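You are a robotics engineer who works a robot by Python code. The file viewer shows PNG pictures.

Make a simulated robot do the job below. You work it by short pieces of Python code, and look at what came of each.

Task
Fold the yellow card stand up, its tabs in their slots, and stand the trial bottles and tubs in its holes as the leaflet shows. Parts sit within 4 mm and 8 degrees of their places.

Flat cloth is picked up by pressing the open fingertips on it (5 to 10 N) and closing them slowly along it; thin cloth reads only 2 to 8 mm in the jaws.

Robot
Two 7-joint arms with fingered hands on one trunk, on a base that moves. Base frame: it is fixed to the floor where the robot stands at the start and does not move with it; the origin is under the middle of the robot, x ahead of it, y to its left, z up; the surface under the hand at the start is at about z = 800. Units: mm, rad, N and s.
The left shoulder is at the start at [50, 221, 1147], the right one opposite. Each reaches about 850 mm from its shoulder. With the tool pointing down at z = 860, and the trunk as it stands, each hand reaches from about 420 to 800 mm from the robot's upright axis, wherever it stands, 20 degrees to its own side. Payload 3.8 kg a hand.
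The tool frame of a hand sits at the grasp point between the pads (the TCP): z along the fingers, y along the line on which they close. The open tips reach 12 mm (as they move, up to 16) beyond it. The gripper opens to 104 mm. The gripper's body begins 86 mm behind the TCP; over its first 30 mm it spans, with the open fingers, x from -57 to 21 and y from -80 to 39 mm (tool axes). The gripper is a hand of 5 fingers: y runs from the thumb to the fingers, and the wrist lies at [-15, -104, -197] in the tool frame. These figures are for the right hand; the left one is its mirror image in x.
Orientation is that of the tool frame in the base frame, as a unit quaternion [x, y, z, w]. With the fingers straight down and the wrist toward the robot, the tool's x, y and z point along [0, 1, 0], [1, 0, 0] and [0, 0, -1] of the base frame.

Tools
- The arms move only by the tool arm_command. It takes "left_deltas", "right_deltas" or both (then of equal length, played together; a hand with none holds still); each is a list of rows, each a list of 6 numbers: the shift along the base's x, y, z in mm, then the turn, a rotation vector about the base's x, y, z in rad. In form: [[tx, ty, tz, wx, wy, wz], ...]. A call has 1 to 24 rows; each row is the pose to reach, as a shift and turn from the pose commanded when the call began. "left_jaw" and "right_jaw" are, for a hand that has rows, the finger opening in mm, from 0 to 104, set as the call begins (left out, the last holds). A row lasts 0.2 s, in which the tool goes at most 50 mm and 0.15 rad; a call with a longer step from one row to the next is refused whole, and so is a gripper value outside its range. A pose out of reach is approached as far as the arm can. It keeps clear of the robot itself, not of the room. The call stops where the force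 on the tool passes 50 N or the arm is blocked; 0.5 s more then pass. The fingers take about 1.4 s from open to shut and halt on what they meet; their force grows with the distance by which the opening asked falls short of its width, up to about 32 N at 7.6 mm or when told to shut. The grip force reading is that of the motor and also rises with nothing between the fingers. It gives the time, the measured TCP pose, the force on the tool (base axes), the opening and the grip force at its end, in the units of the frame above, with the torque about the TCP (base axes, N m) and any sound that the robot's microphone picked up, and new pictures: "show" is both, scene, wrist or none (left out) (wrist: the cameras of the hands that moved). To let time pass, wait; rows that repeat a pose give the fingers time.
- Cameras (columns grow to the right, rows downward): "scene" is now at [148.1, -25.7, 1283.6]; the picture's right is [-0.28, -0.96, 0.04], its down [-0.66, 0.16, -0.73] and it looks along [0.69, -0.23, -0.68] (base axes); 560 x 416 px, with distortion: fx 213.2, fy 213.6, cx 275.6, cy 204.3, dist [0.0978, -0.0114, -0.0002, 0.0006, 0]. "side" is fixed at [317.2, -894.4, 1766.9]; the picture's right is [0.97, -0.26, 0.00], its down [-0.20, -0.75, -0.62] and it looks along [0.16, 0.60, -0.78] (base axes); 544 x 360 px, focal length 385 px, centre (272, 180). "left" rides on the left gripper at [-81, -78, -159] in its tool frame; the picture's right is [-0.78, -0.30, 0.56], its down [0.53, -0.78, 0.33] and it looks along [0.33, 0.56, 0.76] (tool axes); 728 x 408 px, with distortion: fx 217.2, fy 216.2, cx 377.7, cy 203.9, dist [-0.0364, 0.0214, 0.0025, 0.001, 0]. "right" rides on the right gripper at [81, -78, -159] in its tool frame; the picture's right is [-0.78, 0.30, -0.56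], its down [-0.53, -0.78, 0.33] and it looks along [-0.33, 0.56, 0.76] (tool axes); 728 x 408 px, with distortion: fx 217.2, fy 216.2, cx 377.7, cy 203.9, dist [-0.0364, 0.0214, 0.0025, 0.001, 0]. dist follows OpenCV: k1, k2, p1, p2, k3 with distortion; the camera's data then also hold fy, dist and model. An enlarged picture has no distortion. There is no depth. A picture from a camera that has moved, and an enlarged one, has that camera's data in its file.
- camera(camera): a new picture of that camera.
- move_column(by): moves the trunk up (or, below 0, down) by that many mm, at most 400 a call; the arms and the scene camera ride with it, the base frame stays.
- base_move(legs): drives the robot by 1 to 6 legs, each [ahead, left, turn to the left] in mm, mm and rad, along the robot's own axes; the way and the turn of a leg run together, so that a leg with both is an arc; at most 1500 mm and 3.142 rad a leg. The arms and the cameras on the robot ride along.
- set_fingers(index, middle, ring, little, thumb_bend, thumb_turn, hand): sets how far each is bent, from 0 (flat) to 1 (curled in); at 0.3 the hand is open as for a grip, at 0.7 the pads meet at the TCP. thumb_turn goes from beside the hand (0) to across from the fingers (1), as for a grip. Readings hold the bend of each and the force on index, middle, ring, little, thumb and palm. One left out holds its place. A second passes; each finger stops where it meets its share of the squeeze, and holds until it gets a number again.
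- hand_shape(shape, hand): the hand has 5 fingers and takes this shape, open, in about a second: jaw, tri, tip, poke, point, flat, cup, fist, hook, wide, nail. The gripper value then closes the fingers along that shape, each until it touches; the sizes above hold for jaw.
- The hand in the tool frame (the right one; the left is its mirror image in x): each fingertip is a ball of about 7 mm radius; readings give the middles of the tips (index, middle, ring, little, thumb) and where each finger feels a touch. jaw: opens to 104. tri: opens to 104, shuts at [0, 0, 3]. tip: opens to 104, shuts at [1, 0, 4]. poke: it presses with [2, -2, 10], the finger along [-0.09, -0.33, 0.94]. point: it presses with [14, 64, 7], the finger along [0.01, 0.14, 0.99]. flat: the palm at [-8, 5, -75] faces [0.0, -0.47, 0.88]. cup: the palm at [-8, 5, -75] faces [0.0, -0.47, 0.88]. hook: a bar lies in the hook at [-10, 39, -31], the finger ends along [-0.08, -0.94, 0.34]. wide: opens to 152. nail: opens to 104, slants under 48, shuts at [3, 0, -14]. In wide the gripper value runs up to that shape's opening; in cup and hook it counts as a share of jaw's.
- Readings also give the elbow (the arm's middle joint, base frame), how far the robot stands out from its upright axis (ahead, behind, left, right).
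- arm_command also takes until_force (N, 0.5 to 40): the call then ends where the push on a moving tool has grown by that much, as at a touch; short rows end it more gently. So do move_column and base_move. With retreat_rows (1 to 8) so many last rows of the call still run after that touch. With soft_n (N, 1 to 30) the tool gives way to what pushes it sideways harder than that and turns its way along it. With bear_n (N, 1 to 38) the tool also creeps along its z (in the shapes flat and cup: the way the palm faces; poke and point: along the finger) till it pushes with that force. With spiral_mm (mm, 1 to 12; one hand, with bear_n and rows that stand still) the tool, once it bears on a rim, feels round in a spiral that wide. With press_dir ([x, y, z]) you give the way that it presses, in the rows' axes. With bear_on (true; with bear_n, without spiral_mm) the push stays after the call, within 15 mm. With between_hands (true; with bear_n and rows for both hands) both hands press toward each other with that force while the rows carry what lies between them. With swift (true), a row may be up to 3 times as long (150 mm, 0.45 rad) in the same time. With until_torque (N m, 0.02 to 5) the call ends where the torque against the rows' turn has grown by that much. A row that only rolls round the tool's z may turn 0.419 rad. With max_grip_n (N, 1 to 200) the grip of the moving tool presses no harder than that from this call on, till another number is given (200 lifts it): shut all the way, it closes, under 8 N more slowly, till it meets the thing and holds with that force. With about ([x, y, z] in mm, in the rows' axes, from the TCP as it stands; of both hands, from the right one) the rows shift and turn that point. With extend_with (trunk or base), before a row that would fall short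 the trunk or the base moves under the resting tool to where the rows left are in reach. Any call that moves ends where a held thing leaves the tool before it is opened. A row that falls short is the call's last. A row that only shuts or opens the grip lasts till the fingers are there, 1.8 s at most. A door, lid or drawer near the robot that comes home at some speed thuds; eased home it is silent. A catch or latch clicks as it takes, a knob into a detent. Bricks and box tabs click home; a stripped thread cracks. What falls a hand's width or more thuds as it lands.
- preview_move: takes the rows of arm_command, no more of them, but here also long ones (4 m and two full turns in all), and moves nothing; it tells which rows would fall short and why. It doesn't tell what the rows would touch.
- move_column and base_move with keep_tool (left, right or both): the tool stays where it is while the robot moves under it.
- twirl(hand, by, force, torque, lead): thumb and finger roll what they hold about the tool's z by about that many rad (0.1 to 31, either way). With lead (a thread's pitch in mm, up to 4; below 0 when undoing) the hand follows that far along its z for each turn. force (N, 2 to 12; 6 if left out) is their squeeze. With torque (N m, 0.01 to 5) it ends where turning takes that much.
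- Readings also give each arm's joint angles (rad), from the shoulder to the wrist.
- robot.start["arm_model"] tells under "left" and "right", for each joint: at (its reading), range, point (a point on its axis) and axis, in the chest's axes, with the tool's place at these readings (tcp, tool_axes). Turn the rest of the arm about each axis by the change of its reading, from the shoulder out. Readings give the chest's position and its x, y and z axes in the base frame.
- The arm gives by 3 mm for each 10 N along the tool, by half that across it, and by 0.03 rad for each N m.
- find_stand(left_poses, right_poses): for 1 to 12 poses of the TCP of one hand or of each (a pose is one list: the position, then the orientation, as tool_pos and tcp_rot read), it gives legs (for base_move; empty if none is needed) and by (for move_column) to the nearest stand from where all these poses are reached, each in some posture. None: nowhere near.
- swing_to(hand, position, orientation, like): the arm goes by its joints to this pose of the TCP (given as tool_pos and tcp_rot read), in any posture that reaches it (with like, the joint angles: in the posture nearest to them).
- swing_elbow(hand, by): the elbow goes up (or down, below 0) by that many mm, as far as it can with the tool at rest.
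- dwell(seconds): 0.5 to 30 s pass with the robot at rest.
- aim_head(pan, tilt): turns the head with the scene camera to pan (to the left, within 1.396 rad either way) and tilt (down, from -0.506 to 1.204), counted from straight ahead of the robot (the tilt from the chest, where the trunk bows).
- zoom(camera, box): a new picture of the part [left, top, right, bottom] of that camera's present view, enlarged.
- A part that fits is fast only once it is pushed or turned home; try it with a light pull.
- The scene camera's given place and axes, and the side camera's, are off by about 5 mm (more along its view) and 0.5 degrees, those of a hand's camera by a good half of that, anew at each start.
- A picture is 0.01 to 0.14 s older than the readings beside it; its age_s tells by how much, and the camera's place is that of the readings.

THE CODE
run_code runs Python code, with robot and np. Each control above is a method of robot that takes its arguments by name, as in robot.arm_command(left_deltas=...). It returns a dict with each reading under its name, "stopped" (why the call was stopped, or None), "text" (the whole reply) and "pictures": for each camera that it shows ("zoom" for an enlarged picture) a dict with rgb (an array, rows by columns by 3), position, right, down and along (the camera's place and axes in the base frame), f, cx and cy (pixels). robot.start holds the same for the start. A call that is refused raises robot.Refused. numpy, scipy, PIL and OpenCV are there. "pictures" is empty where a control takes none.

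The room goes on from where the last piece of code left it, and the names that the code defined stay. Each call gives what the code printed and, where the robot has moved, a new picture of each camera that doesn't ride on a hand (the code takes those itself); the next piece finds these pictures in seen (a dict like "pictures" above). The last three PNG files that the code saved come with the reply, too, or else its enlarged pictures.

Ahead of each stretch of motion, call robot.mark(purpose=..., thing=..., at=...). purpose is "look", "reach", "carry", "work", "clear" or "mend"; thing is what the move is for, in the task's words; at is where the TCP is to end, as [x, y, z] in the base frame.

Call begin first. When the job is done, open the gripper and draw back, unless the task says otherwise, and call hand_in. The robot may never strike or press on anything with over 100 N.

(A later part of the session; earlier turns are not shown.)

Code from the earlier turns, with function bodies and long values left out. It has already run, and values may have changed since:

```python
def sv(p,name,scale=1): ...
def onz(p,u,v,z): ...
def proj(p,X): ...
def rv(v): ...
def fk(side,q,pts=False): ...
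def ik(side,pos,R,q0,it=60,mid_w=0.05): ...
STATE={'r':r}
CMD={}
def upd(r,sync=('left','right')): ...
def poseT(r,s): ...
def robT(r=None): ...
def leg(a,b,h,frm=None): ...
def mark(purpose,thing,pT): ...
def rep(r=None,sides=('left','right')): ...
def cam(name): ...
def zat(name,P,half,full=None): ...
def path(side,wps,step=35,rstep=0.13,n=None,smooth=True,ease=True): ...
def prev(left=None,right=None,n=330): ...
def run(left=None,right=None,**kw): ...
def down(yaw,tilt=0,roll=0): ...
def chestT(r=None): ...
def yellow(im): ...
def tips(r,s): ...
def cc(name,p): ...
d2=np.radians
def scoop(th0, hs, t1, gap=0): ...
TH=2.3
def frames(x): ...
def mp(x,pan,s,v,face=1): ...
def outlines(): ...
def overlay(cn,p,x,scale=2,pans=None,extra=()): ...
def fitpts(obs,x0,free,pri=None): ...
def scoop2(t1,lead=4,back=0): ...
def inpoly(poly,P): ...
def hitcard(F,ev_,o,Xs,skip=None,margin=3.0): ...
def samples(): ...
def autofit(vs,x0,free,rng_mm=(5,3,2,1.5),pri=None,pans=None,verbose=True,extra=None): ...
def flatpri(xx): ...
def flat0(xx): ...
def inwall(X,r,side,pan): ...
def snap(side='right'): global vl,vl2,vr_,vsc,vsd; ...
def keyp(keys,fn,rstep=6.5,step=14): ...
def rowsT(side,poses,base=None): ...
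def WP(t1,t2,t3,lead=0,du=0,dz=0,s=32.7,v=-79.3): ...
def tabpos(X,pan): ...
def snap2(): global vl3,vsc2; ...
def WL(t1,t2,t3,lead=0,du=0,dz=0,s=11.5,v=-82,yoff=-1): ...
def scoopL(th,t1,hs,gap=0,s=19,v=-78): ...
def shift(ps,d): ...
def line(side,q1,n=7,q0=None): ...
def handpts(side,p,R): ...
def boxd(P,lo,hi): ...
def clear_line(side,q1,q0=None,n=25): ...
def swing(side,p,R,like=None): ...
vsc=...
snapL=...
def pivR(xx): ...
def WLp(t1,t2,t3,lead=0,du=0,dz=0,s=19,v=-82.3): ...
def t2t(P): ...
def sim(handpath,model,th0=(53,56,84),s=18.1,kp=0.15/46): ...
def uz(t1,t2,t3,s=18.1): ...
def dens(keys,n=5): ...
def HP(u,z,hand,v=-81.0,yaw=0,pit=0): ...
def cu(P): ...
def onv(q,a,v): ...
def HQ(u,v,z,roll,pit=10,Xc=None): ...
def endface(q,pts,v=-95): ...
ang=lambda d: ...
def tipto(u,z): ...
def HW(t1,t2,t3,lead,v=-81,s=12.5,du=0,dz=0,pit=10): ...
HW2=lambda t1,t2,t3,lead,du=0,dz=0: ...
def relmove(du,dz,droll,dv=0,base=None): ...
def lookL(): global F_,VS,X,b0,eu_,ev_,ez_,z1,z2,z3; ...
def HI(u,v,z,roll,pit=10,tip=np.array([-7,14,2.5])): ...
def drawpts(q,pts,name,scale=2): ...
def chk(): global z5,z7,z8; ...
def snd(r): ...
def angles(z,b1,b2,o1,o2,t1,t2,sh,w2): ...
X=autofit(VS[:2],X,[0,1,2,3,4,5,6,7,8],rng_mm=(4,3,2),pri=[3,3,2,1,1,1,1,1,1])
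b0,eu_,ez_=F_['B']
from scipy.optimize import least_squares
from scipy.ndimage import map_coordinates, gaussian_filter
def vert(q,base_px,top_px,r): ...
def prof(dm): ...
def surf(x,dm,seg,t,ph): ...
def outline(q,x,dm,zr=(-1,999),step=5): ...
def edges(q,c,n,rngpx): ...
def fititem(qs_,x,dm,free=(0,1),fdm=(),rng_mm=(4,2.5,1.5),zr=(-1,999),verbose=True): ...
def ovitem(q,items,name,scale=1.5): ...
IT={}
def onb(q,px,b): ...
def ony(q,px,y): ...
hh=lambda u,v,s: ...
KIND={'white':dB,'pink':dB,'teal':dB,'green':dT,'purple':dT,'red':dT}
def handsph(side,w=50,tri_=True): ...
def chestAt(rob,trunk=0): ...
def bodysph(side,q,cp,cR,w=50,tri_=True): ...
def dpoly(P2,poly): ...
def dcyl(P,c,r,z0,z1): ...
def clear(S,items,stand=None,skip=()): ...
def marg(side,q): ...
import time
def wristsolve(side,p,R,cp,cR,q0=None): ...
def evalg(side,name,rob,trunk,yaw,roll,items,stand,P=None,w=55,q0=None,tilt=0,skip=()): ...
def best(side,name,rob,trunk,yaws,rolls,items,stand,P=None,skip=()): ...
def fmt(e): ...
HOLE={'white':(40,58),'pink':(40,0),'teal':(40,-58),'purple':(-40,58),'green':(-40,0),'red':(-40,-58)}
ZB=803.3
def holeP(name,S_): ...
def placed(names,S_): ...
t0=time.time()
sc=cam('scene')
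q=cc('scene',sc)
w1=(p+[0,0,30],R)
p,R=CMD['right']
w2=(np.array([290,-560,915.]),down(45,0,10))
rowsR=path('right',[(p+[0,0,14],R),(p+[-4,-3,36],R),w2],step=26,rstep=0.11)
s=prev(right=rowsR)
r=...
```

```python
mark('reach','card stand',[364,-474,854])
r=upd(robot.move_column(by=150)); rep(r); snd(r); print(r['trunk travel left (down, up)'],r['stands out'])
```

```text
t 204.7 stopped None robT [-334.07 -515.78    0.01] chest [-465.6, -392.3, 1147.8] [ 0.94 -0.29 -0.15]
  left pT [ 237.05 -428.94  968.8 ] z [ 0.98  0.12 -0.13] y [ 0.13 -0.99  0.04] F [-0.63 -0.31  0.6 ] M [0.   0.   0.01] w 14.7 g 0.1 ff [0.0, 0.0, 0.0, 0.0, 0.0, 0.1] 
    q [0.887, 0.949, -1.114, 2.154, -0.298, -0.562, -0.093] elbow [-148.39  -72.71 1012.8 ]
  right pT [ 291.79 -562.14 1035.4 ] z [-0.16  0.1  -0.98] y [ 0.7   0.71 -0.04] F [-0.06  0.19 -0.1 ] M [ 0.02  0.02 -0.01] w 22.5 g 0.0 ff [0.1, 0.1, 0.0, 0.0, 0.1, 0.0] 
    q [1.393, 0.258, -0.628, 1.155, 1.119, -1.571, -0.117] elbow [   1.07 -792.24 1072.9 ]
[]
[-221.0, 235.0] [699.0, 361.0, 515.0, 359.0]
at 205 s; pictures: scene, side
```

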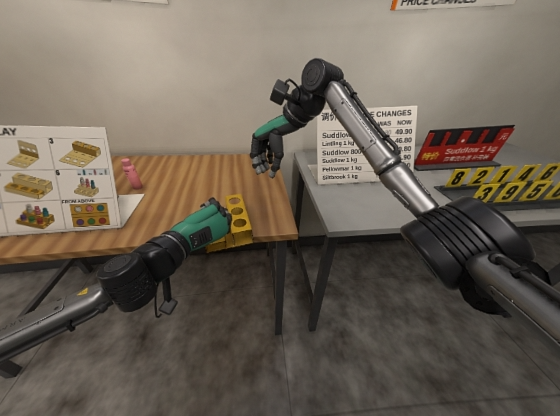

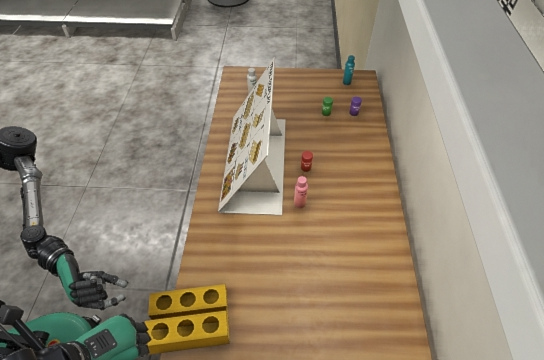

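```python
def qnow(side): return np.array(STATE['r'][side+'_joint angles'])
def chestRel():
    cp,cR=chestT(); a,b,hd=robT(); Rz=rv([0,0,-hd]); return Rz@(cp-[a,b,0]),Rz@cR
def chestIf(rob):
    c,R=chestRel(); Rz=rv([0,0,rob[2]]); return np.array([rob[0],rob[1],0])+Rz@c,Rz@R
def heldsph(side,q,cp,cR,name):
    p,R=fk(side,q); p=cp+cR@p; H=KIND[name][4]
    return np.array([np.r_[p-[0,0,z],18] for z in np.linspace(5,H-11-18,5)])
def simdrive(wps,items,stand,qs_=None,held={},n=12,frm=None):
    cur=robT() if frm is None else np.array(frm); out={}
    for w in wps:
        w=np.array(w,float); L=leg(*w,frm=cur)
        for t in np.linspace(0,1,n):
            th=L[2]*t; V=np.eye(2) if abs(th)<1e-6 else np.array([[np.sin(th),-(1-np.cos(th))],[1-np.cos(th),np.sin(th)]])/th
            d=rv([0,0,cur[2]])[:2,:2]@V@(np.array(L[:2])*t); rb=(cur[0]+d[0],cur[1]+d[1],cur[2]+th); cp,cR=chestIf(rb)
            for s in ('left','right'):
                q=qnow(s) if qs_ is None else qs_[s]; S=bodysph(s,q,cp,cR,60)
                if s in held: S=np.vstack([S,heldsph(s,q,cp,cR,held[s])])
                c=clear(S,items,stand,skip=tuple(held.values()))
                if s not in out or c[0]<out[s][0]: out[s]=(round(c[0]),c[1],c[2],np.round(rb,2))
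            # body
            B=np.array([[155,115],[155,-115]])@rv([0,0,rb[2]])[:2,:2].T+rb[:2]; g=boxd(np.c_[B,[790,790]],[303,-665,700],[941,632,801]).min()
            g2=min(np.linalg.norm(np.array(l)-rb[:2]) for l in ((372,-627),(372,577),(372,-814)))-25-295
            out['bar']=min(out.get('bar',999),round(g)); out['base']=min(out.get('base',999),round(g2))
        cur=w
    return out
def simarm(side,rows,items,stand,rob=None,q0=None,w=60,skip=(),held=None,show=True):
    cp,cR=chestT() if rob is None else chestIf(rob); q=qnow(side) if q0 is None else q0; worst=(999,); mm=9; Q=[]
    for i,(p,R) in enumerate(rows):
        q,e1,e2=ik(side,cR.T@(p-cp),cR.T@R,q,it=16); S=bodysph(side,q,cp,cR,w)
        if held: S=np.vstack([S,heldsph(side,q,cp,cR,held)])
        c=clear(S,items,stand,skip); Q.append(q)
        if c[0]<worst[0]: worst=(round(c[0]),c[1],c[2],'row',i)
        mm=min(mm,marg(side,q))
        if e1>2: print('  ik miss row',i,round(e1))
    if show: print(side,len(rows),'rows; worst',worst,'min joint margin %.2f'%mm,'q end',q,'elbow',(cp+cR@fk(side,q,True)[2][3]).round())
    return Q
Sp=(-70,-400,0)
print(simdrive([Sp],IT,X))
dv_=np.r_[np.array(Sp[:2])-robT()[:2],0]
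sav=dict(CMD); CMD['left']=(CMD['left'][0]+dv_,CMD['left'][1]); CMD['right']=(CMD['right'][0]+dv_,CMD['right'][1])
G=b0+40*eu_; G[2]=854
rl=path('left',[(G+[0,0,75],down(X[2])),(G,down(X[2]))]); Q=simarm('left',rl,IT,X,Sp,w=85)
rr=path('right',[(np.array([470,-700,1020.]),down(30,0,25))],n=len(rl)); QR=simarm('right',rr,IT,X,Sp)
cp,cR=chestIf(Sp)
print('hand-hand',[round((np.linalg.norm(A[:,None,:3]-B[None,:,:3],axis=2)-A[:,None,3]-B[None,:,3]).min()) for A,B in ((bodysph('left',a,cp,cR),bodysph('right',b,cp,cR)) for a,b in zip(Q,QR))])
CMD['left']=(G,down(X[2])); rl2=path('left',[(G+[10,0,25],down(X[2]+2)),(np.array([620,-390,875.]),down(0)),(np.array([620,-390,854.]),down(0))]); Q2=simarm('left',rl2,IT,None,Sp,q0=Q[-1])
CMD.update(sav)
```

```text
{'left': (80, 'table', 24, array([ -70., -400.,    0.])), 'right': (160, 'stand', 4, array([-214.2 , -462.79,    0.01])), 'bar': 218, 'base': 177}
left 14 rows; worst (11, 'stand', 20, 'row', 13) min joint margin 0.23 q end [ 1.11  0.44 -1.16  1.8   1.2  -1.15 -0.22] elbow [215. -79. 995.]
right 14 rows; worst (174, 'stand', 20, 'row', 2) min joint margin 0.43 q end [ 1.03  1.   -0.44  1.49  1.69 -1.49 -0.09] elbow [ 129. -862. 1057.]
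hand-hand [99, 106, 113, 117, 121, 126, 129, 133, 138, 145, 151, 159, 175, 199]
left 12 rows; worst (41, 'table', 0, 'row', 11) min joint margin 0.53 q end [ 1.34  0.13 -1.16  0.98  0.6  -1.17  0.83] elbow [ 258. -170. 1044.]
at 205 s; pictures: none, as the robot has not moved
```

```python
r=upd(robot.base_move(legs=[leg(*Sp)])); rep(r); snd(r)
sv(cam('scene'),'a.png',2)
```

```text
t 207.7 stopped None robT [ -64.35 -404.17    0.  ] chest [-175.9, -368.9, 1148.9] [ 0.94 -0.31 -0.14]
  left pT [ 506.01 -324.73  973.2 ] z [ 0.99  0.11 -0.13] y [ 0.12 -0.99  0.04] F [ 0.54  0.28 -0.3 ] M [ 0.03 -0.    0.  ] w 14.7 g 0.0 ff [0.0, 0.0, 0.0, 0.0, 0.0, 0.0] 
    q [0.888, 0.949, -1.114, 2.155, -0.298, -0.564, -0.093] elbow [ 128.92   36.84 1011.  ]
  right pT [ 559.64 -459.03 1038.2 ] z [-0.15  0.1  -0.98] y [ 0.71  0.7  -0.04] F [0.14 1.2  0.1 ] M [ 0.01 -0.06 -0.05] w 22.5 g 0.0 ff [0.1, 0.0, 0.0, 0.1, 0.1, 0.0] 
    q [1.395, 0.258, -0.628, 1.155, 1.119, -1.571, -0.117] elbow [ 266.46 -683.2  1076.  ]
[]
at 208 s; pictures: scene, side, a.png
```

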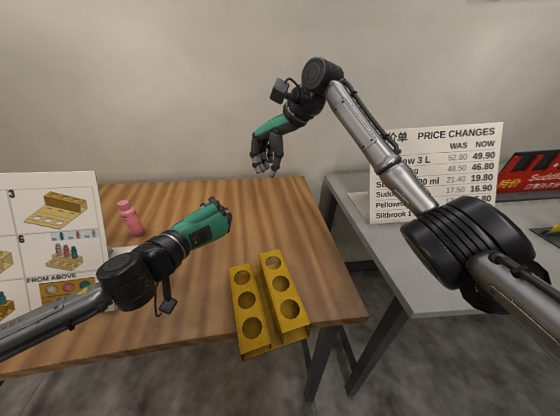

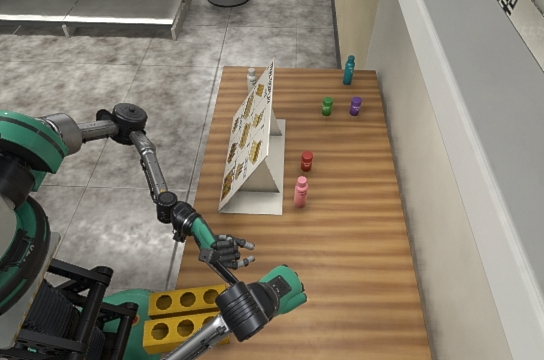

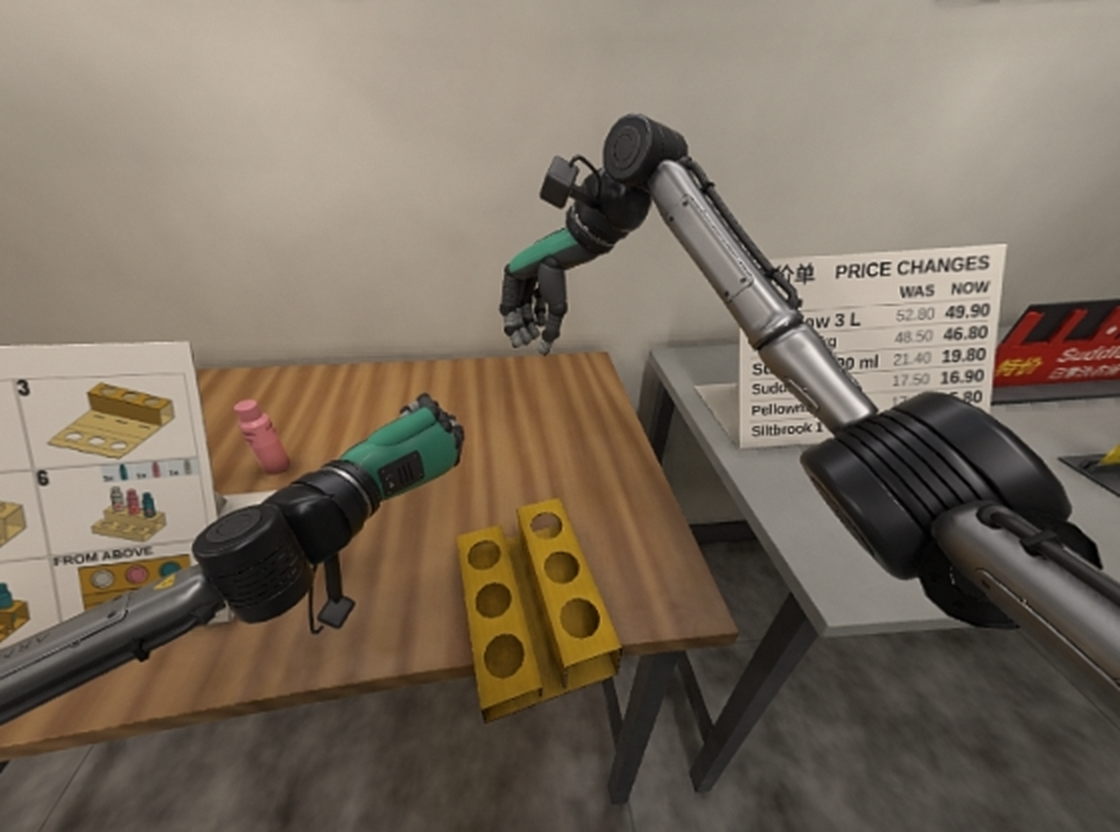

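```python
vsc=zat('scene',b0+[0,0,30],85); vr_=zat('right',b0+[0,0,30],90)
X=autofit([('scene',vsc)],X,[0,1,2,3,4,6,7],rng_mm=(7,4,2),pri=[8,8,2,1,1,1,1]); X[9:11]=0
F_,ev_=frames(X); b0,eu_,ez_=F_['B']
sv(vsc,'a.png',2); sv(vr_,'b.png',1.5)
```

```text
{'scene:B': (2, 0.21), 'scene:T1': (8, 0.35), 'scene:T2': (36, 0.18), 'scene:L2': (27, 0.31)} shifts [ 0.01 -0.02]
fit [ 356.37 -435.15  -79.74   91.13   89.55   90.8    86.89   91.76   89.73    0.      0.      0.  ]
at 208 s; pictures: a.png, b.png
```

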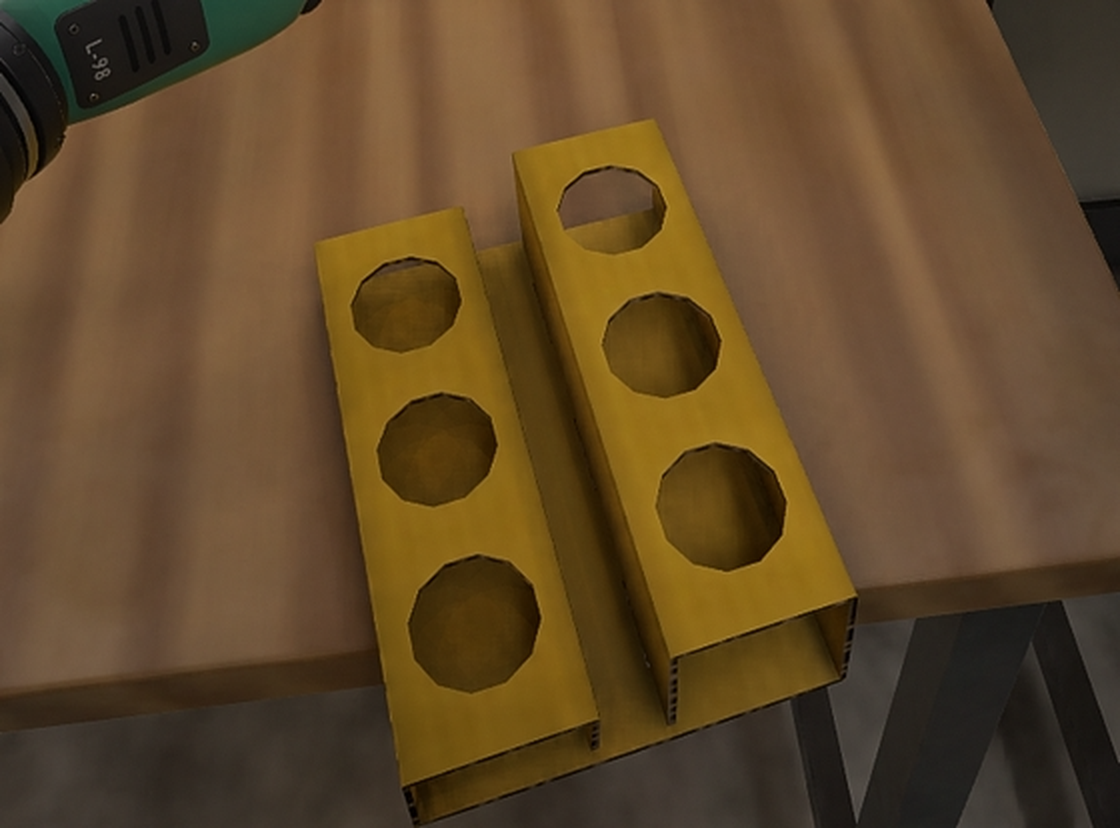

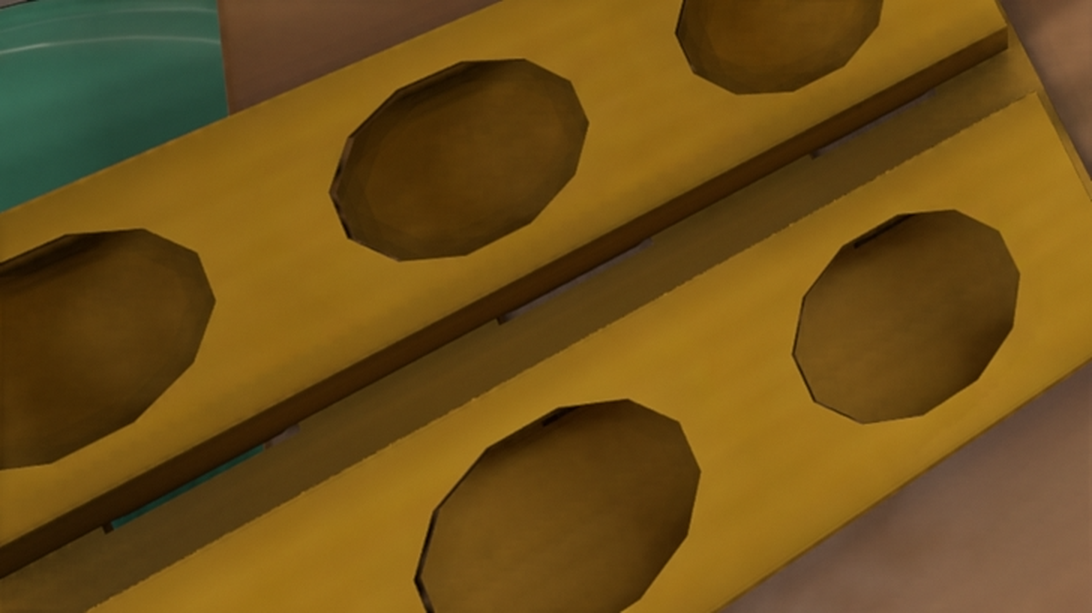

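```python
ZTOP={'white':860.0,'pink':860.0,'teal':860.0,'purple':833.8,'green':833.8,'red':833.8}
def fithole(q,c0,z,rng_=4.0,rad=None,verbose=False):
    im=gaussian_filter(q['rgb'].astype(float)[...,:2].sum(2)-1.0*q['rgb'][...,2],0.8); c=np.array(c0[:2],float); R_=rad or 20.2
    for rg in (rng_,2.0):
        ph=np.linspace(0,2*np.pi,96,endpoint=False); k=np.arange(-rg-.6,rg+.61,.1); U=np.c_[np.cos(ph),np.sin(ph)]
        P=c+U[:,None]*(R_+k)[None,:,None]; uv=proj(q,np.concatenate([P,np.full(P.shape[:2]+(1,),z)],2))
        V=map_coordinates(im,[uv[...,1],uv[...,0]],order=1,mode='nearest'); Yl=map_coordinates(yellow(q['rgb']),[uv[:,-1,1],uv[:,-1,0]],order=1,mode='constant')
        g=V[:,10:]-V[:,:-10]; j=g.argmax(1); ok=(j>0)&(j<g.shape[1]-1)&(g.max(1)>0.12*V[:,-1])&(Yl>0.22)
        E=(c+U*(R_+k[j+5])[:,None])[ok]
        if len(E)<15: return None
        so=least_squares(lambda p: np.r_[np.linalg.norm(E-p[:2],axis=1)-p[2],(p[2]-(rad or 20.2))*(30 if rad else .1)],np.r_[c,R_],loss='cauchy',f_scale=.4); c=so.x[:2]; R_=so.x[2]
    if verbose: print('hole',c.round(1),'r %.1f n %d med %.2f'%(R_,len(E),np.median(np.abs(so.fun))))
    return np.r_[c,z],R_,len(E)
print('model tops',[(k,round((F_[k][0]+28*F_[k][1])[2]+TH/2,1),round(cu(F_[k][0]+28.1*F_[k][1])[0],1)) for k in ('T2','L2')])
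for cn,p_ in (('scene',vsc),('right',vr_)):
    q=cc(cn,p_)
    for n in HOLE:
        o=fithole(q,holeP(n,X),ZTOP[n])
        if o: print(cn,n,cu(o[0]).round(1),round(o[1],2),o[2])
```

```text
model tops [('T2', np.float64(859.1), np.float64(38.8)), ('L2', np.float64(833.9), np.float64(-41.5))]
scene white [38.1 57.9 57.9] 19.77 83
scene pink [38.1 -0.  57.9] 19.76 96
scene teal [ 38.2 -57.9  57.9] 19.75 96
scene purple [-40.2  58.3  31.7] 19.81 96
scene green [-40.1   0.3  31.7] 19.75 96
scene red [-40.1 -57.7  31.7] 19.75 96
right white [36.8 59.4 57.9] 19.86 96
right pink [36.8  1.3 57.9] 19.83 67
right purple [-42.1  59.4  31.7] 19.79 50
right green [-42.1   1.2  31.7] 19.82 96
right red [-42.2 -57.   31.7] 19.78 58
at 208 s; pictures: none, as the robot has not moved
```

```python
HOLE.update({'white':(38.5,58),'pink':(38.5,0),'teal':(38.5,-58),'purple':(-41,58),'green':(-41,0),'red':(-41,-58)})
ZTOP={n:(859.3 if HOLE[n][0]>0 else 833.7) for n in HOLE}
G=b0+38.8*eu_; G[2]=854
mark('reach','card stand',G)
r=upd(robot.hand_shape(shape='tri',hand='left'),sync=()); print(r['left_shape'],r['left_width'],r['left_bend'],r['left_fingertips'],r['left_finger forces'])
sv(zat('scene',poseT(r,'left')[0],50),'a.png',1.5); sv(cam('left'),'b.png',1.5)
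```

```text
tri 95.1 [0.31, 0.33, 0.96, 0.97, 0.35, 0.98] [[-9.1, 58.0, 3.6], [8.8, 55.6, 3.9], [24.1, -8.0, -57.8], [36.1, -9.4, -62.4], [-0.5, -57.2, 1.7]] [0.1, 0.1, 0.0, 0.0, 0.0, 0.1]
at 209 s; pictures: scene, side, a.png, b.png
```

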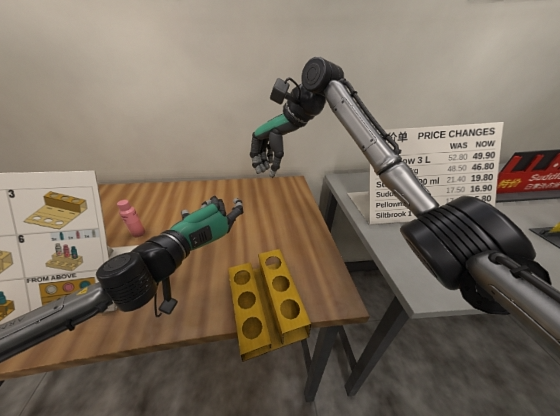

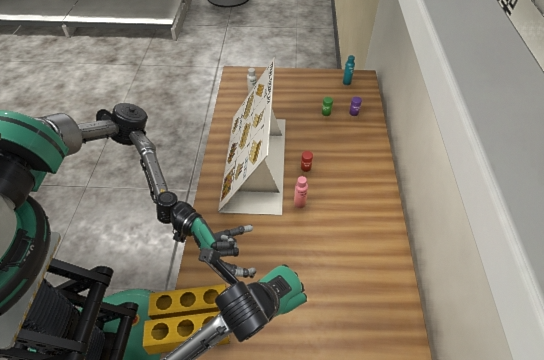

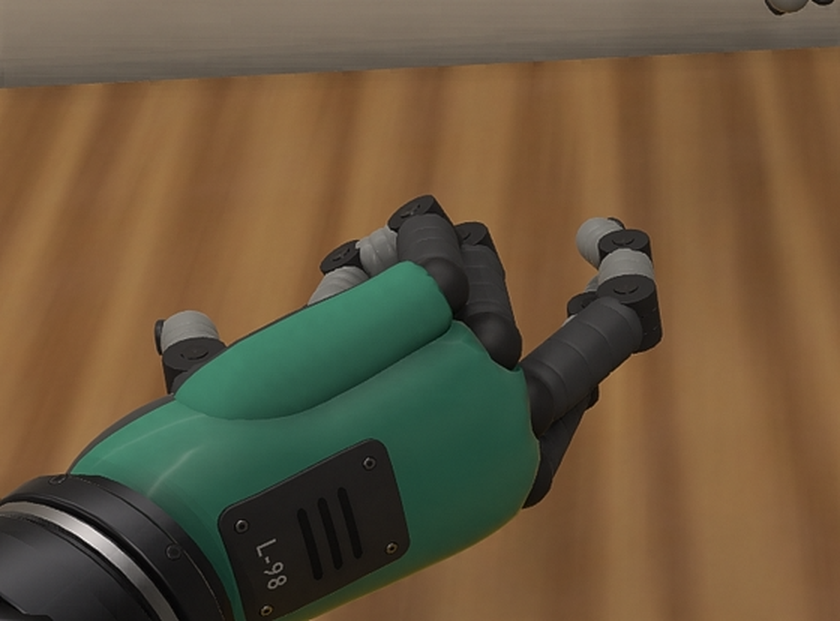

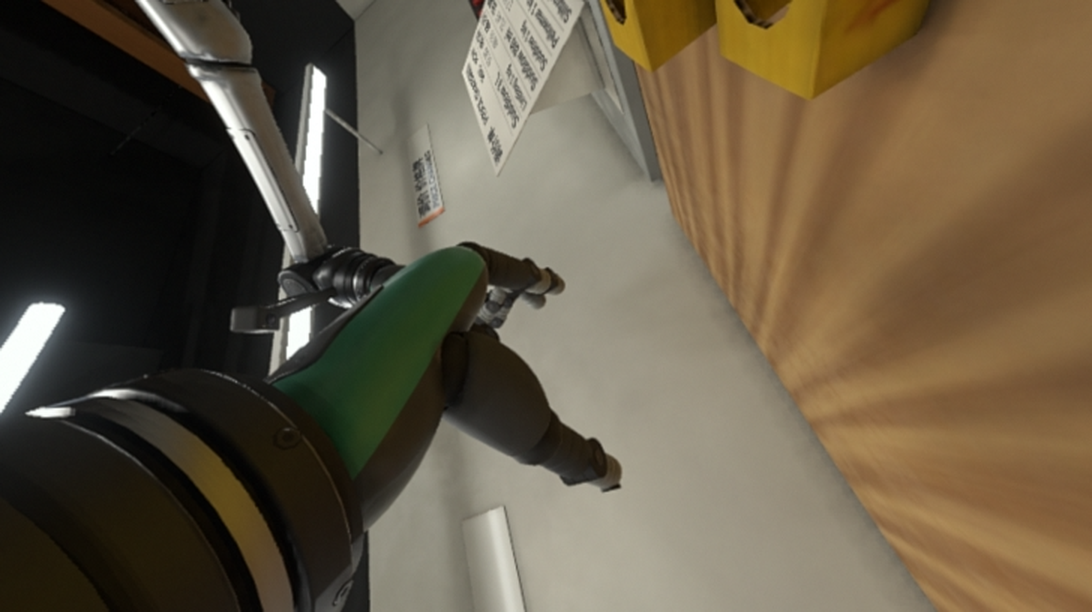

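```python
RG=down(X[2])
rl=path('left',[(G+[12,10,75],down(X[2],0,8)),(G+[0,0,32],RG)],step=36,rstep=0.125); Q=simarm('left',rl,IT,X,w=100)
RDY=(np.array([490,-660,1010.]),down(30,0,30))
rr=path('right',[RDY],n=len(rl)); QR=simarm('right',rr,IT,X)
cp,cR=chestT()
def hh2(a,b,cp,cR): 
    A,B=bodysph('left',a,cp,cR),bodysph('right',b,cp,cR); return round((np.linalg.norm(A[:,None,:3]-B[None,:,:3],axis=2)-A[:,None,3]-B[None,:,3]).min())
print([hh2(a,b,cp,cR) for a,b in zip(Q,QR)])
s=prev(left=rl,right=rr); print(s)
if s=='ok':
    r=run(left=rl,right=rr,left_jaw=84); rep(r); snd(r); print(cu(tips(r,'left')[0]),cu(tips(r,'left')[1]),cu(tips(r,'left')[4]))
    vl=zat('left',G,110); vsc=zat('scene',G,70); sv(vl,'a.png',1.5); sv(vsc,'b.png',1.5)
```

```text
left 12 rows; worst (27, 'stand', 4, 'row', 11) min joint margin 0.27 q end [ 1.19  0.48 -1.18  1.85  1.26 -1.17 -0.17] elbow [ 227.  -74. 1017.]
right 12 rows; worst (176, 'stand', 20, 'row', 2) min joint margin 0.44 q end [ 1.04  0.87 -0.44  1.44  1.63 -1.49 -0.03] elbow [ 156. -841. 1040.]
[99, 104, 110, 116, 122, 127, 132, 137, 142, 149, 157, 166]
ok
t 211.8 stopped None robT [ -64.45 -404.2     0.  ] chest [-176.8, -368.8, 1148.2] [ 0.94 -0.31 -0.15]
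  left pT [ 362.17 -472.3   883.7 ] z [-0. -0. -1.] y [ 0.18 -0.98  0.  ] F [ 0.19  0.06 -0.3 ] M [-0.01 -0.   -0.04] w 83.5 g 0.1 ff [0.0, 0.0, 0.1, 0.0, 0.0, 0.1] 
    q [1.162, 0.48, -1.155, 1.866, 1.241, -1.185, -0.175] elbow [ 225.79  -75.21 1011.9 ]
  right pT [ 490.8  -657.83 1010.2 ] z [-0.25  0.43 -0.87] y [0.86 0.5  0.  ] F [ 0.51  0.38 -0.4 ] M [ 0.01 -0.02  0.01] w 22.5 g 0.1 ff [0.0, 0.0, 0.0, 0.1, 0.1, 0.0] 
    q [0.96, 0.7, -0.194, 1.445, 1.438, -1.646, -0.037] elbow [ 171.73 -810.08 1008.  ]
[]
[86.1  -9.66 77.42] [87.41  7.44 77.69] [-12.2   -0.96  78.69]
at 212 s; pictures: scene, side, a.png, b.png
```

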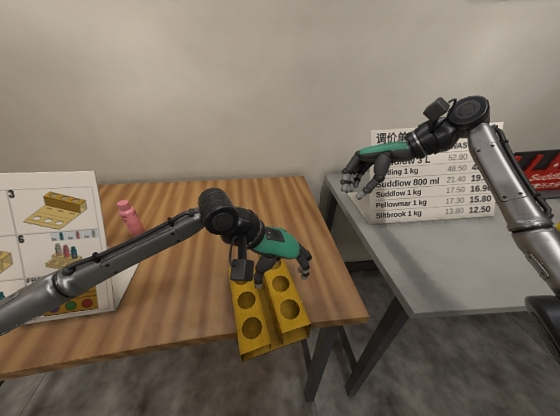

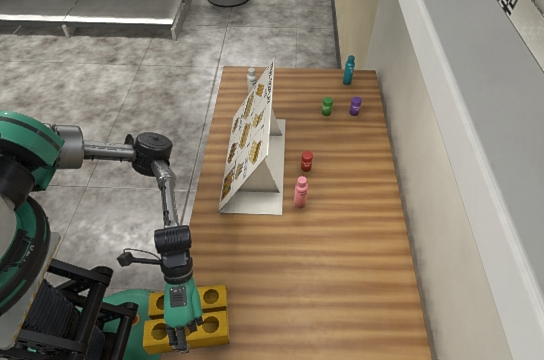

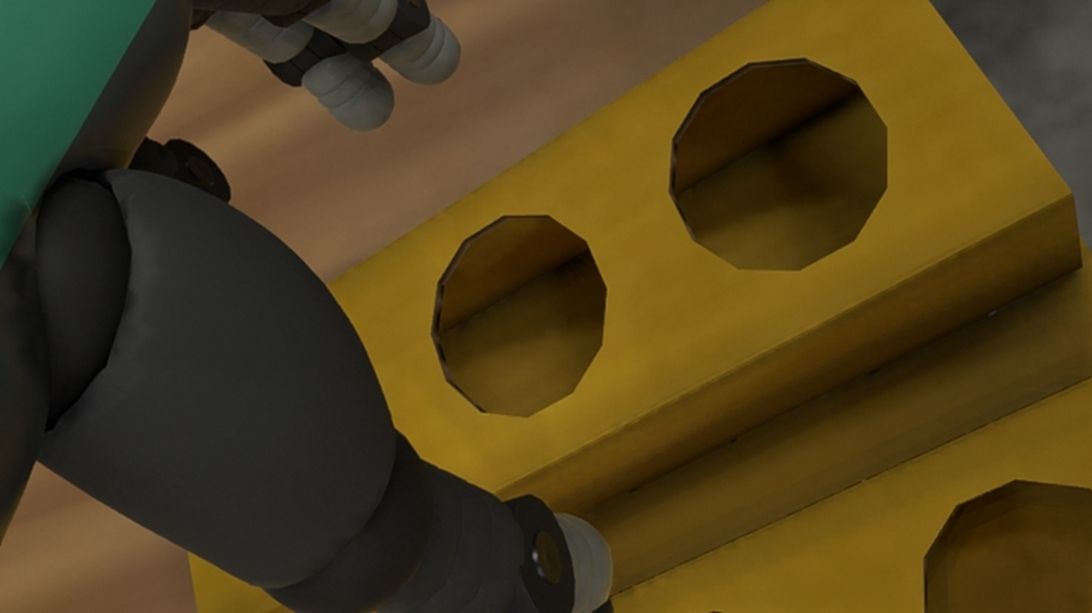

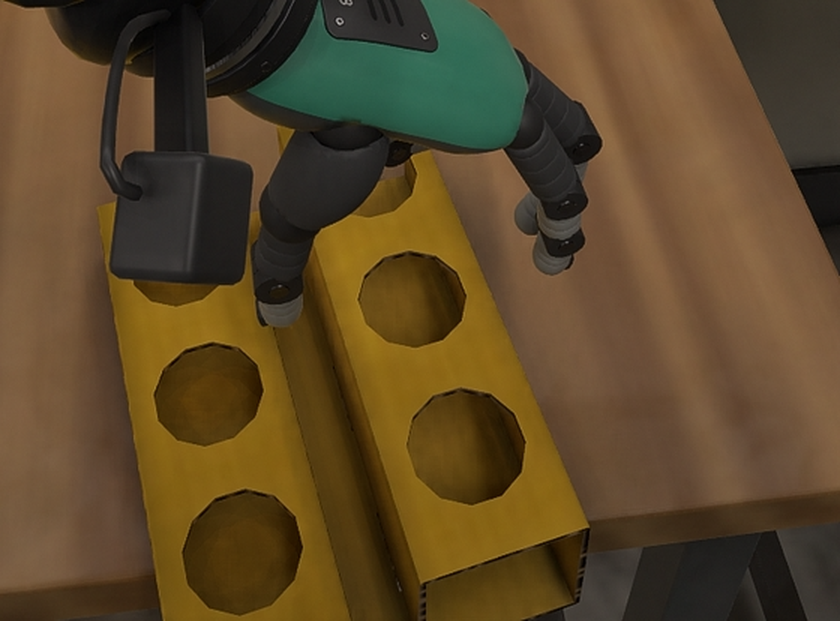

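```python
for cn,p_ in (('scene',vsc),('left',vl)):
    q=cc(cn,p_)
    for n in ('pink','teal'):
        o=fithole(q,holeP(n,X),ZTOP[n]); print(cn,n,cu(o[0]).round(1),round(o[1],2),o[2])
print(cu(poseT(STATE['r'],'left')[0]),cu(CMD['left'][0]))
```

```text
scene pink [37.9  0.7 57.2] 19.79 96
scene teal [ 38.  -57.2  57.2] 19.78 96
left pink [37.8  0.8 57.2] 19.78 96
left teal [ 37.8 -57.   57.2] 19.73 96
[37.59 -0.9  81.6 ] [38.8 -0.  83.9]
at 212 s; pictures: none, as the robot has not moved
```

```python
p,R=CMD['left']; tg=(p+0.7*eu_+1*ev_+[0,0,-30],R)
rl=path('left',[tg],step=16); s=prev(left=rl); print(s)
if s=='ok':
    r=run(left=rl,left_jaw=74); print(r['stopped'],cu(poseT(r,'left')[0]),r['left_finger forces'])
    r=run(left=[tg],left_jaw=45,max_grip_n=10); rep(r,('left',)); snd(r); print([cu(t).round(1) for t in tips(r,'left')[[0,1,4]]])
    vl=zat('left',G,110); vsc=zat('scene',G,70); sv(vl,'a.png',1.5); sv(vsc,'b.png',1.5)
```

```text
ok
None [38.43 -1.9  55.  ] [0.0, 0.0, 0.0, 0.0, 0.1, 0.0]
t 215.0 stopped None robT [ -64.45 -404.2     0.  ] chest [-176.8, -368.8, 1148.2] [ 0.94 -0.31 -0.15]
  left pT [ 361.28 -473.11  856.7 ] z [-0. -0. -1.] y [ 0.18 -0.98  0.  ] F [0.76 0.25 0.6 ] M [-0.04 -0.01  0.01] w 53.4 g 10.3 ff [5.0, 4.2, 0.1, 0.1, 9.3, 0.1] 
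    q [1.119, 0.482, -1.18, 1.847, 1.204, -1.143, -0.199] elbow [ 215.26  -70.64 1001.  ]
[]
[array([ 71.8, -10.6,  50.3]), array([72.6,  7.4, 50.6]), array([ 2.5, -1.6, 51.4])]
at 215 s; pictures: scene, side, a.png, b.png
```

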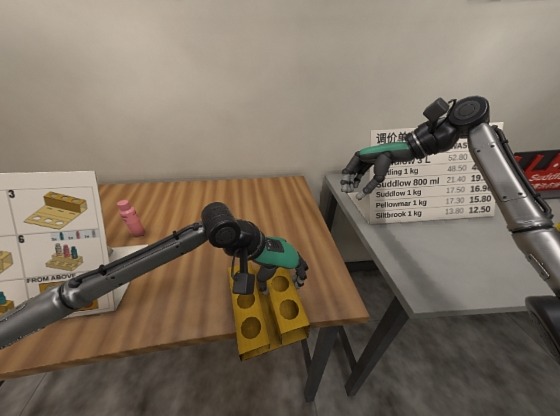

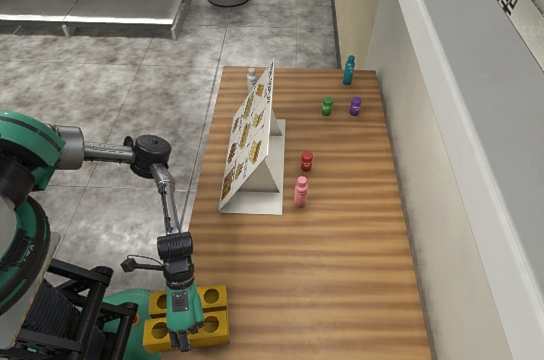

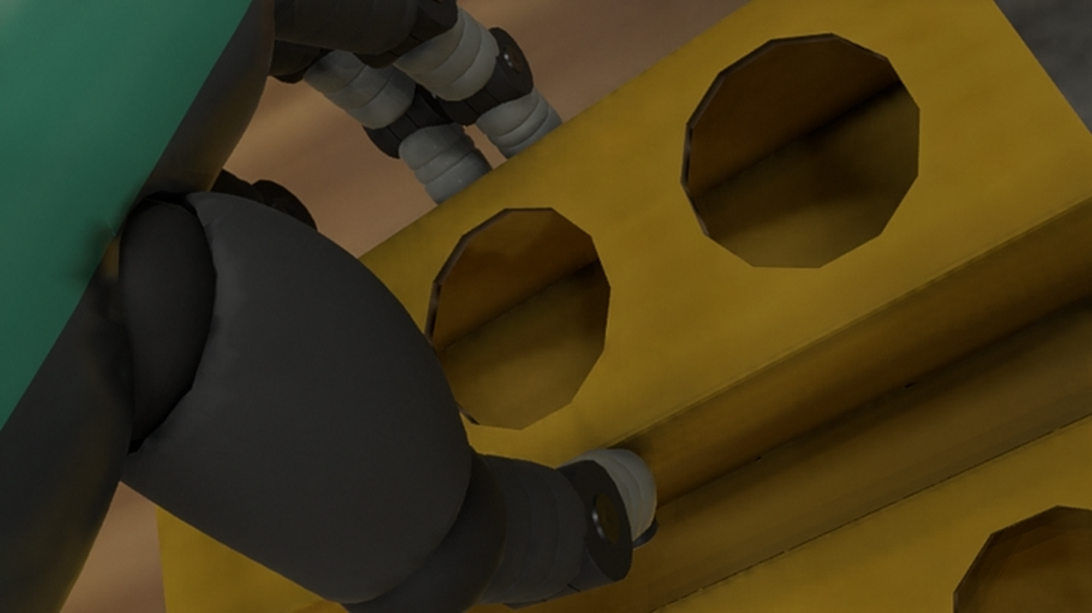

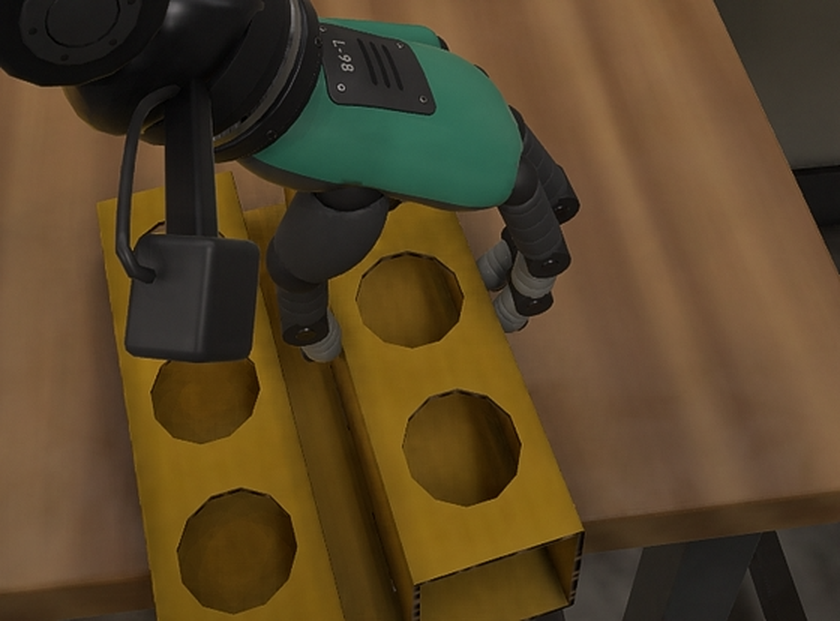

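```python
p,R=CMD['left']; zc=p[2]
tgt=np.array([638.,-390,zc])
rl=path('left',[(p+[6,2,20],down(X[2]+1)),(p+[110,40,30],down(X[2]+35)),(tgt+[-8,-2,18],down(-2)),(tgt+[0,0,8],down(0))],step=30,rstep=0.11)
Q=simarm('left',rl,IT,None); cp,cR=chestT(); print(min(hh2(a,qnow('right'),cp,cR) for a in Q))
s=prev(left=rl); print(s)
if s=='ok':
    mark('carry','card stand',tgt)
    r=run(left=rl); rep(r,('left',)); snd(r)
    vl=zat('left',tgt,130); vsc=zat('scene',tgt-[40,0,20],70); vsd=zat('side',tgt-[40,0,20],60); sv(vl,'a.png',1.5); sv(vsc,'b.png',1.5); sv(vsd,'c.png',1.5)
```

```text
left 14 rows; worst (51, 'table', 0, 'row', 13) min joint margin 0.50 q end [ 1.38  0.1  -1.16  0.88  0.63 -1.15  0.78] elbow [ 266. -183. 1056.]
134
ok
t 218.5 stopped None robT [ -64.45 -404.2     0.  ] chest [-176.9, -368.7, 1148.3] [ 0.94 -0.31 -0.14]
  left pT [ 636.58 -391.65  864.4 ] z [ 0.  0. -1.] y [ 1. -0.  0.] F [ 0.57 -0.13 -0.6 ] M [ 0.02  0.02 -0.03] w 53.3 g 10.4 ff [5.6, 4.2, 0.0, 0.0, 9.8, 0.0] 
    q [1.349, 0.101, -1.114, 0.918, 0.586, -1.171, 0.782] elbow [ 263.   -180.99 1048.8 ]
[]
at 219 s; pictures: scene, side, a.png, b.png, c.png
```

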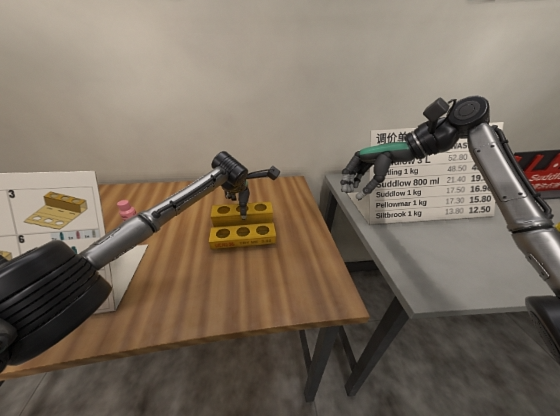

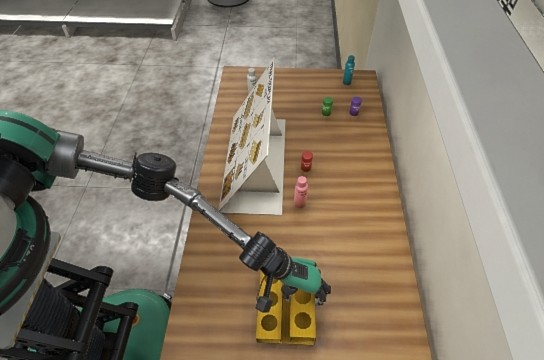

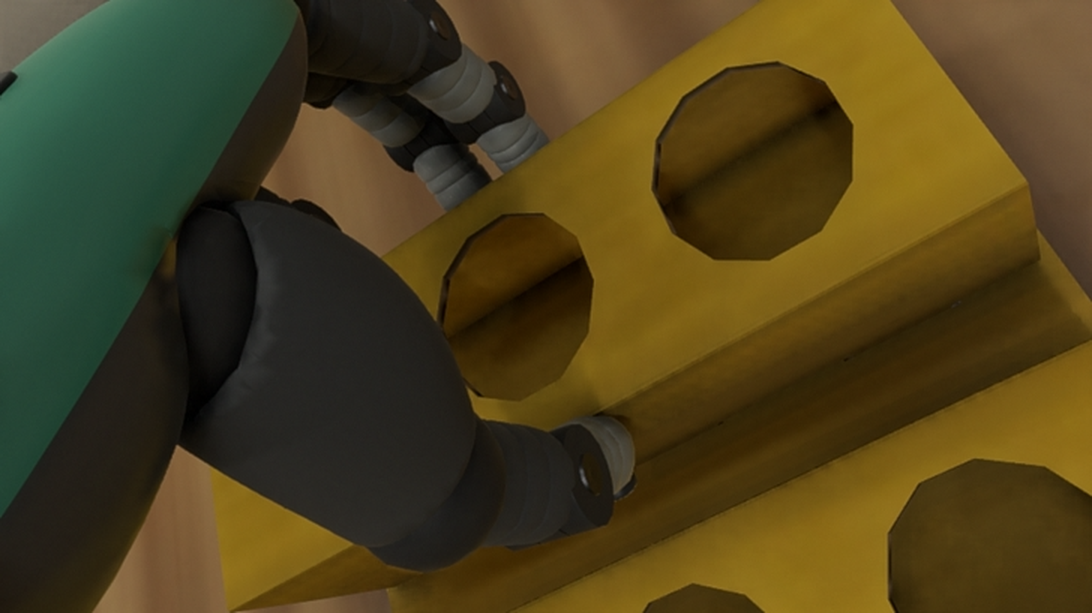

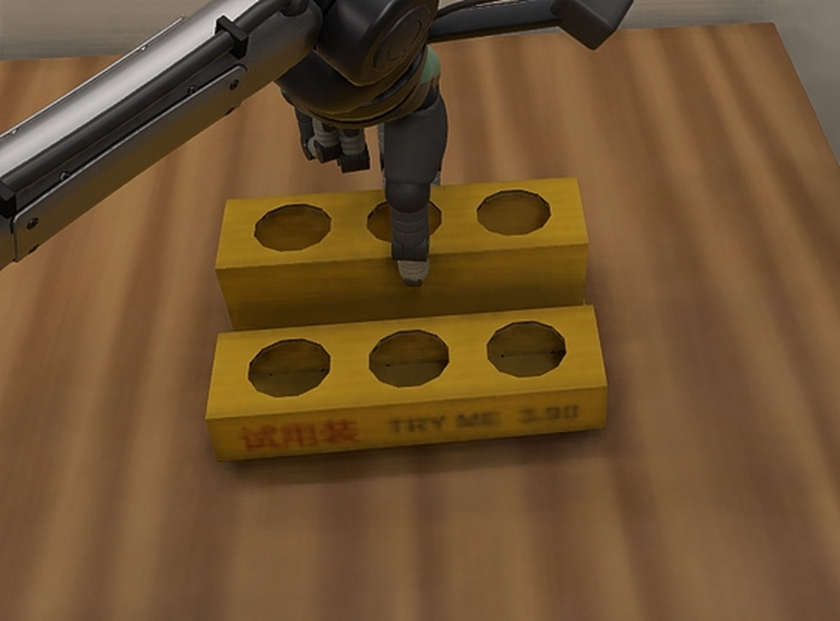

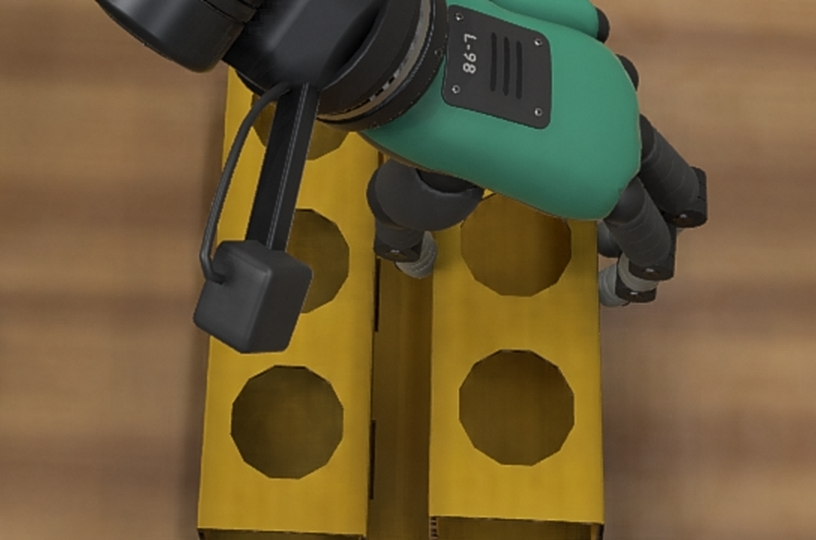

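```python
def robpose(A,L,z,yaw,roll,rob=None,tilt=0):
    a,b,hd=robT() if rob is None else rob
    return np.array([a,b,0])+rv([0,0,hd])@[A,L,z],down(yaw+np.degrees(hd),tilt,roll)
p,R=CMD['left']
r=run(left=[(p+[0,0,-dz],R) for dz in (4,7,9.5,11.5)],until_force=2.5); rep(r,('left',)); snd(r)
```

```text
STOPPED stopped in row 4 (left hand): the force on the tool changed by as much as was asked; the commanded pose now lies on the row's line, as far along as the tool got
t 220.0 stopped stopped in row 4 (left hand): the force on the tool changed by as much as was asked; the commanded pose now lies on the row's line, as far along as the tool got robT [ -64.35 -404.17    0.  ] chest [-176.9, -368.8, 1148.3] [ 0.94 -0.31 -0.15]
  left pT [ 636.05 -391.62  857.5 ] z [ 0.  0. -1.] y [ 1. -0.  0.] F [-0.22 -0.28  0.5 ] M [-0.02 -0.02  0.02] w 53.4 g 9.6 ff [5.6, 4.3, 0.0, 0.0, 10.0, 0.0] 
    q [1.339, 0.096, -1.115, 0.904, 0.579, -1.152, 0.78] elbow [ 263.85 -186.18 1048.9 ]
[]
at 220 s; pictures: scene, side
```

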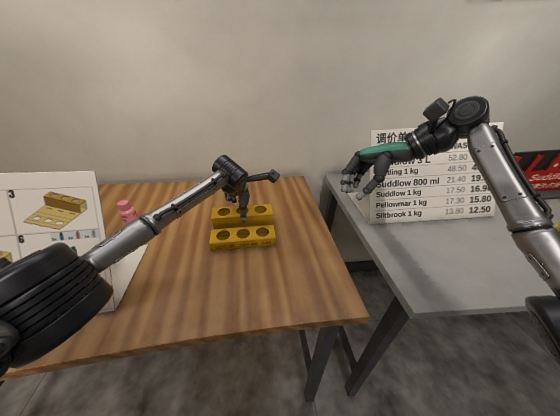

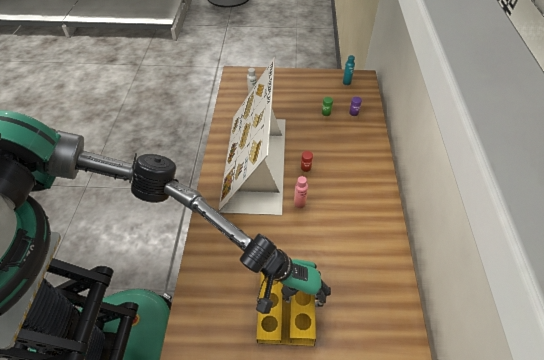

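```python
SX=np.array([598.,-390,0])
p,R=CMD['left']; TL=robpose(450,200,1000,-20,-20)
rl=path('left',[(p+[0,0,28],R),(p+[-60,30,80],down(-5,0,-5)),TL],step=40,rstep=0.12)
Q=simarm('left',rl[1:],IT,SX,w=75)
R1=(50,-205,d2(20))
print(simdrive([R1],IT,SX,qs_={'left':Q[-1],'right':qnow('right')}))
for yaw in (30,45,60):
    for roll in (15,25,35):
        e=evalg('right','pink',R1,0,yaw,roll,IT,SX,q0=qnow('right'))
        if e: e['yaw'],e['roll']=yaw,roll
        print(fmt(e))
print(prev(left=rl))
```

```text
left 9 rows; worst (45, 'stand', 4, 'row', 0) min joint margin 0.35 q end [ 0.88  1.35 -0.56  2.17  1.58 -1.09  0.49] elbow [  57.   97. 1102.]
{'left': (27, 'leaflet', 5, array([  16.53, -281.91,    0.22])), 'right': (132, 'stand', 4, array([  -3.79, -318.63,    0.16])), 'bar': 68, 'base': 163}
yaw 30 roll 15 c -6 leaflet24 m 0.66 d 458 el [ 405. -430.  969.]
yaw 30 roll 25 c 4 leaflet24 m 0.74 d 461 el [ 394. -438.  957.]
yaw 30 roll 35 c 16 leaflet24 m 0.82 d 468 el [ 382. -443.  945.]
yaw 45 roll 15 c -4 leaflet24 m 0.68 d 479 el [ 410. -426.  976.]
yaw 45 roll 25 c 12 leaflet24 m 0.71 d 492 el [ 405. -427.  968.]
yaw 45 roll 35 c 35 leaflet24 m 0.73 d 506 el [ 399. -424.  961.]
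yaw 60 roll 15 c 1 leaflet24 m 0.64 d 507 el [ 418. -413.  986.]
yaw 60 roll 25 c 27 leaflet24 m 0.62 d 527 el [ 419. -406.  985.]
yaw 60 roll 35 c 55 leaflet24 m 0.59 d 548 el [ 419. -398.  986.]
ok
at 220 s; pictures: scene, side
```

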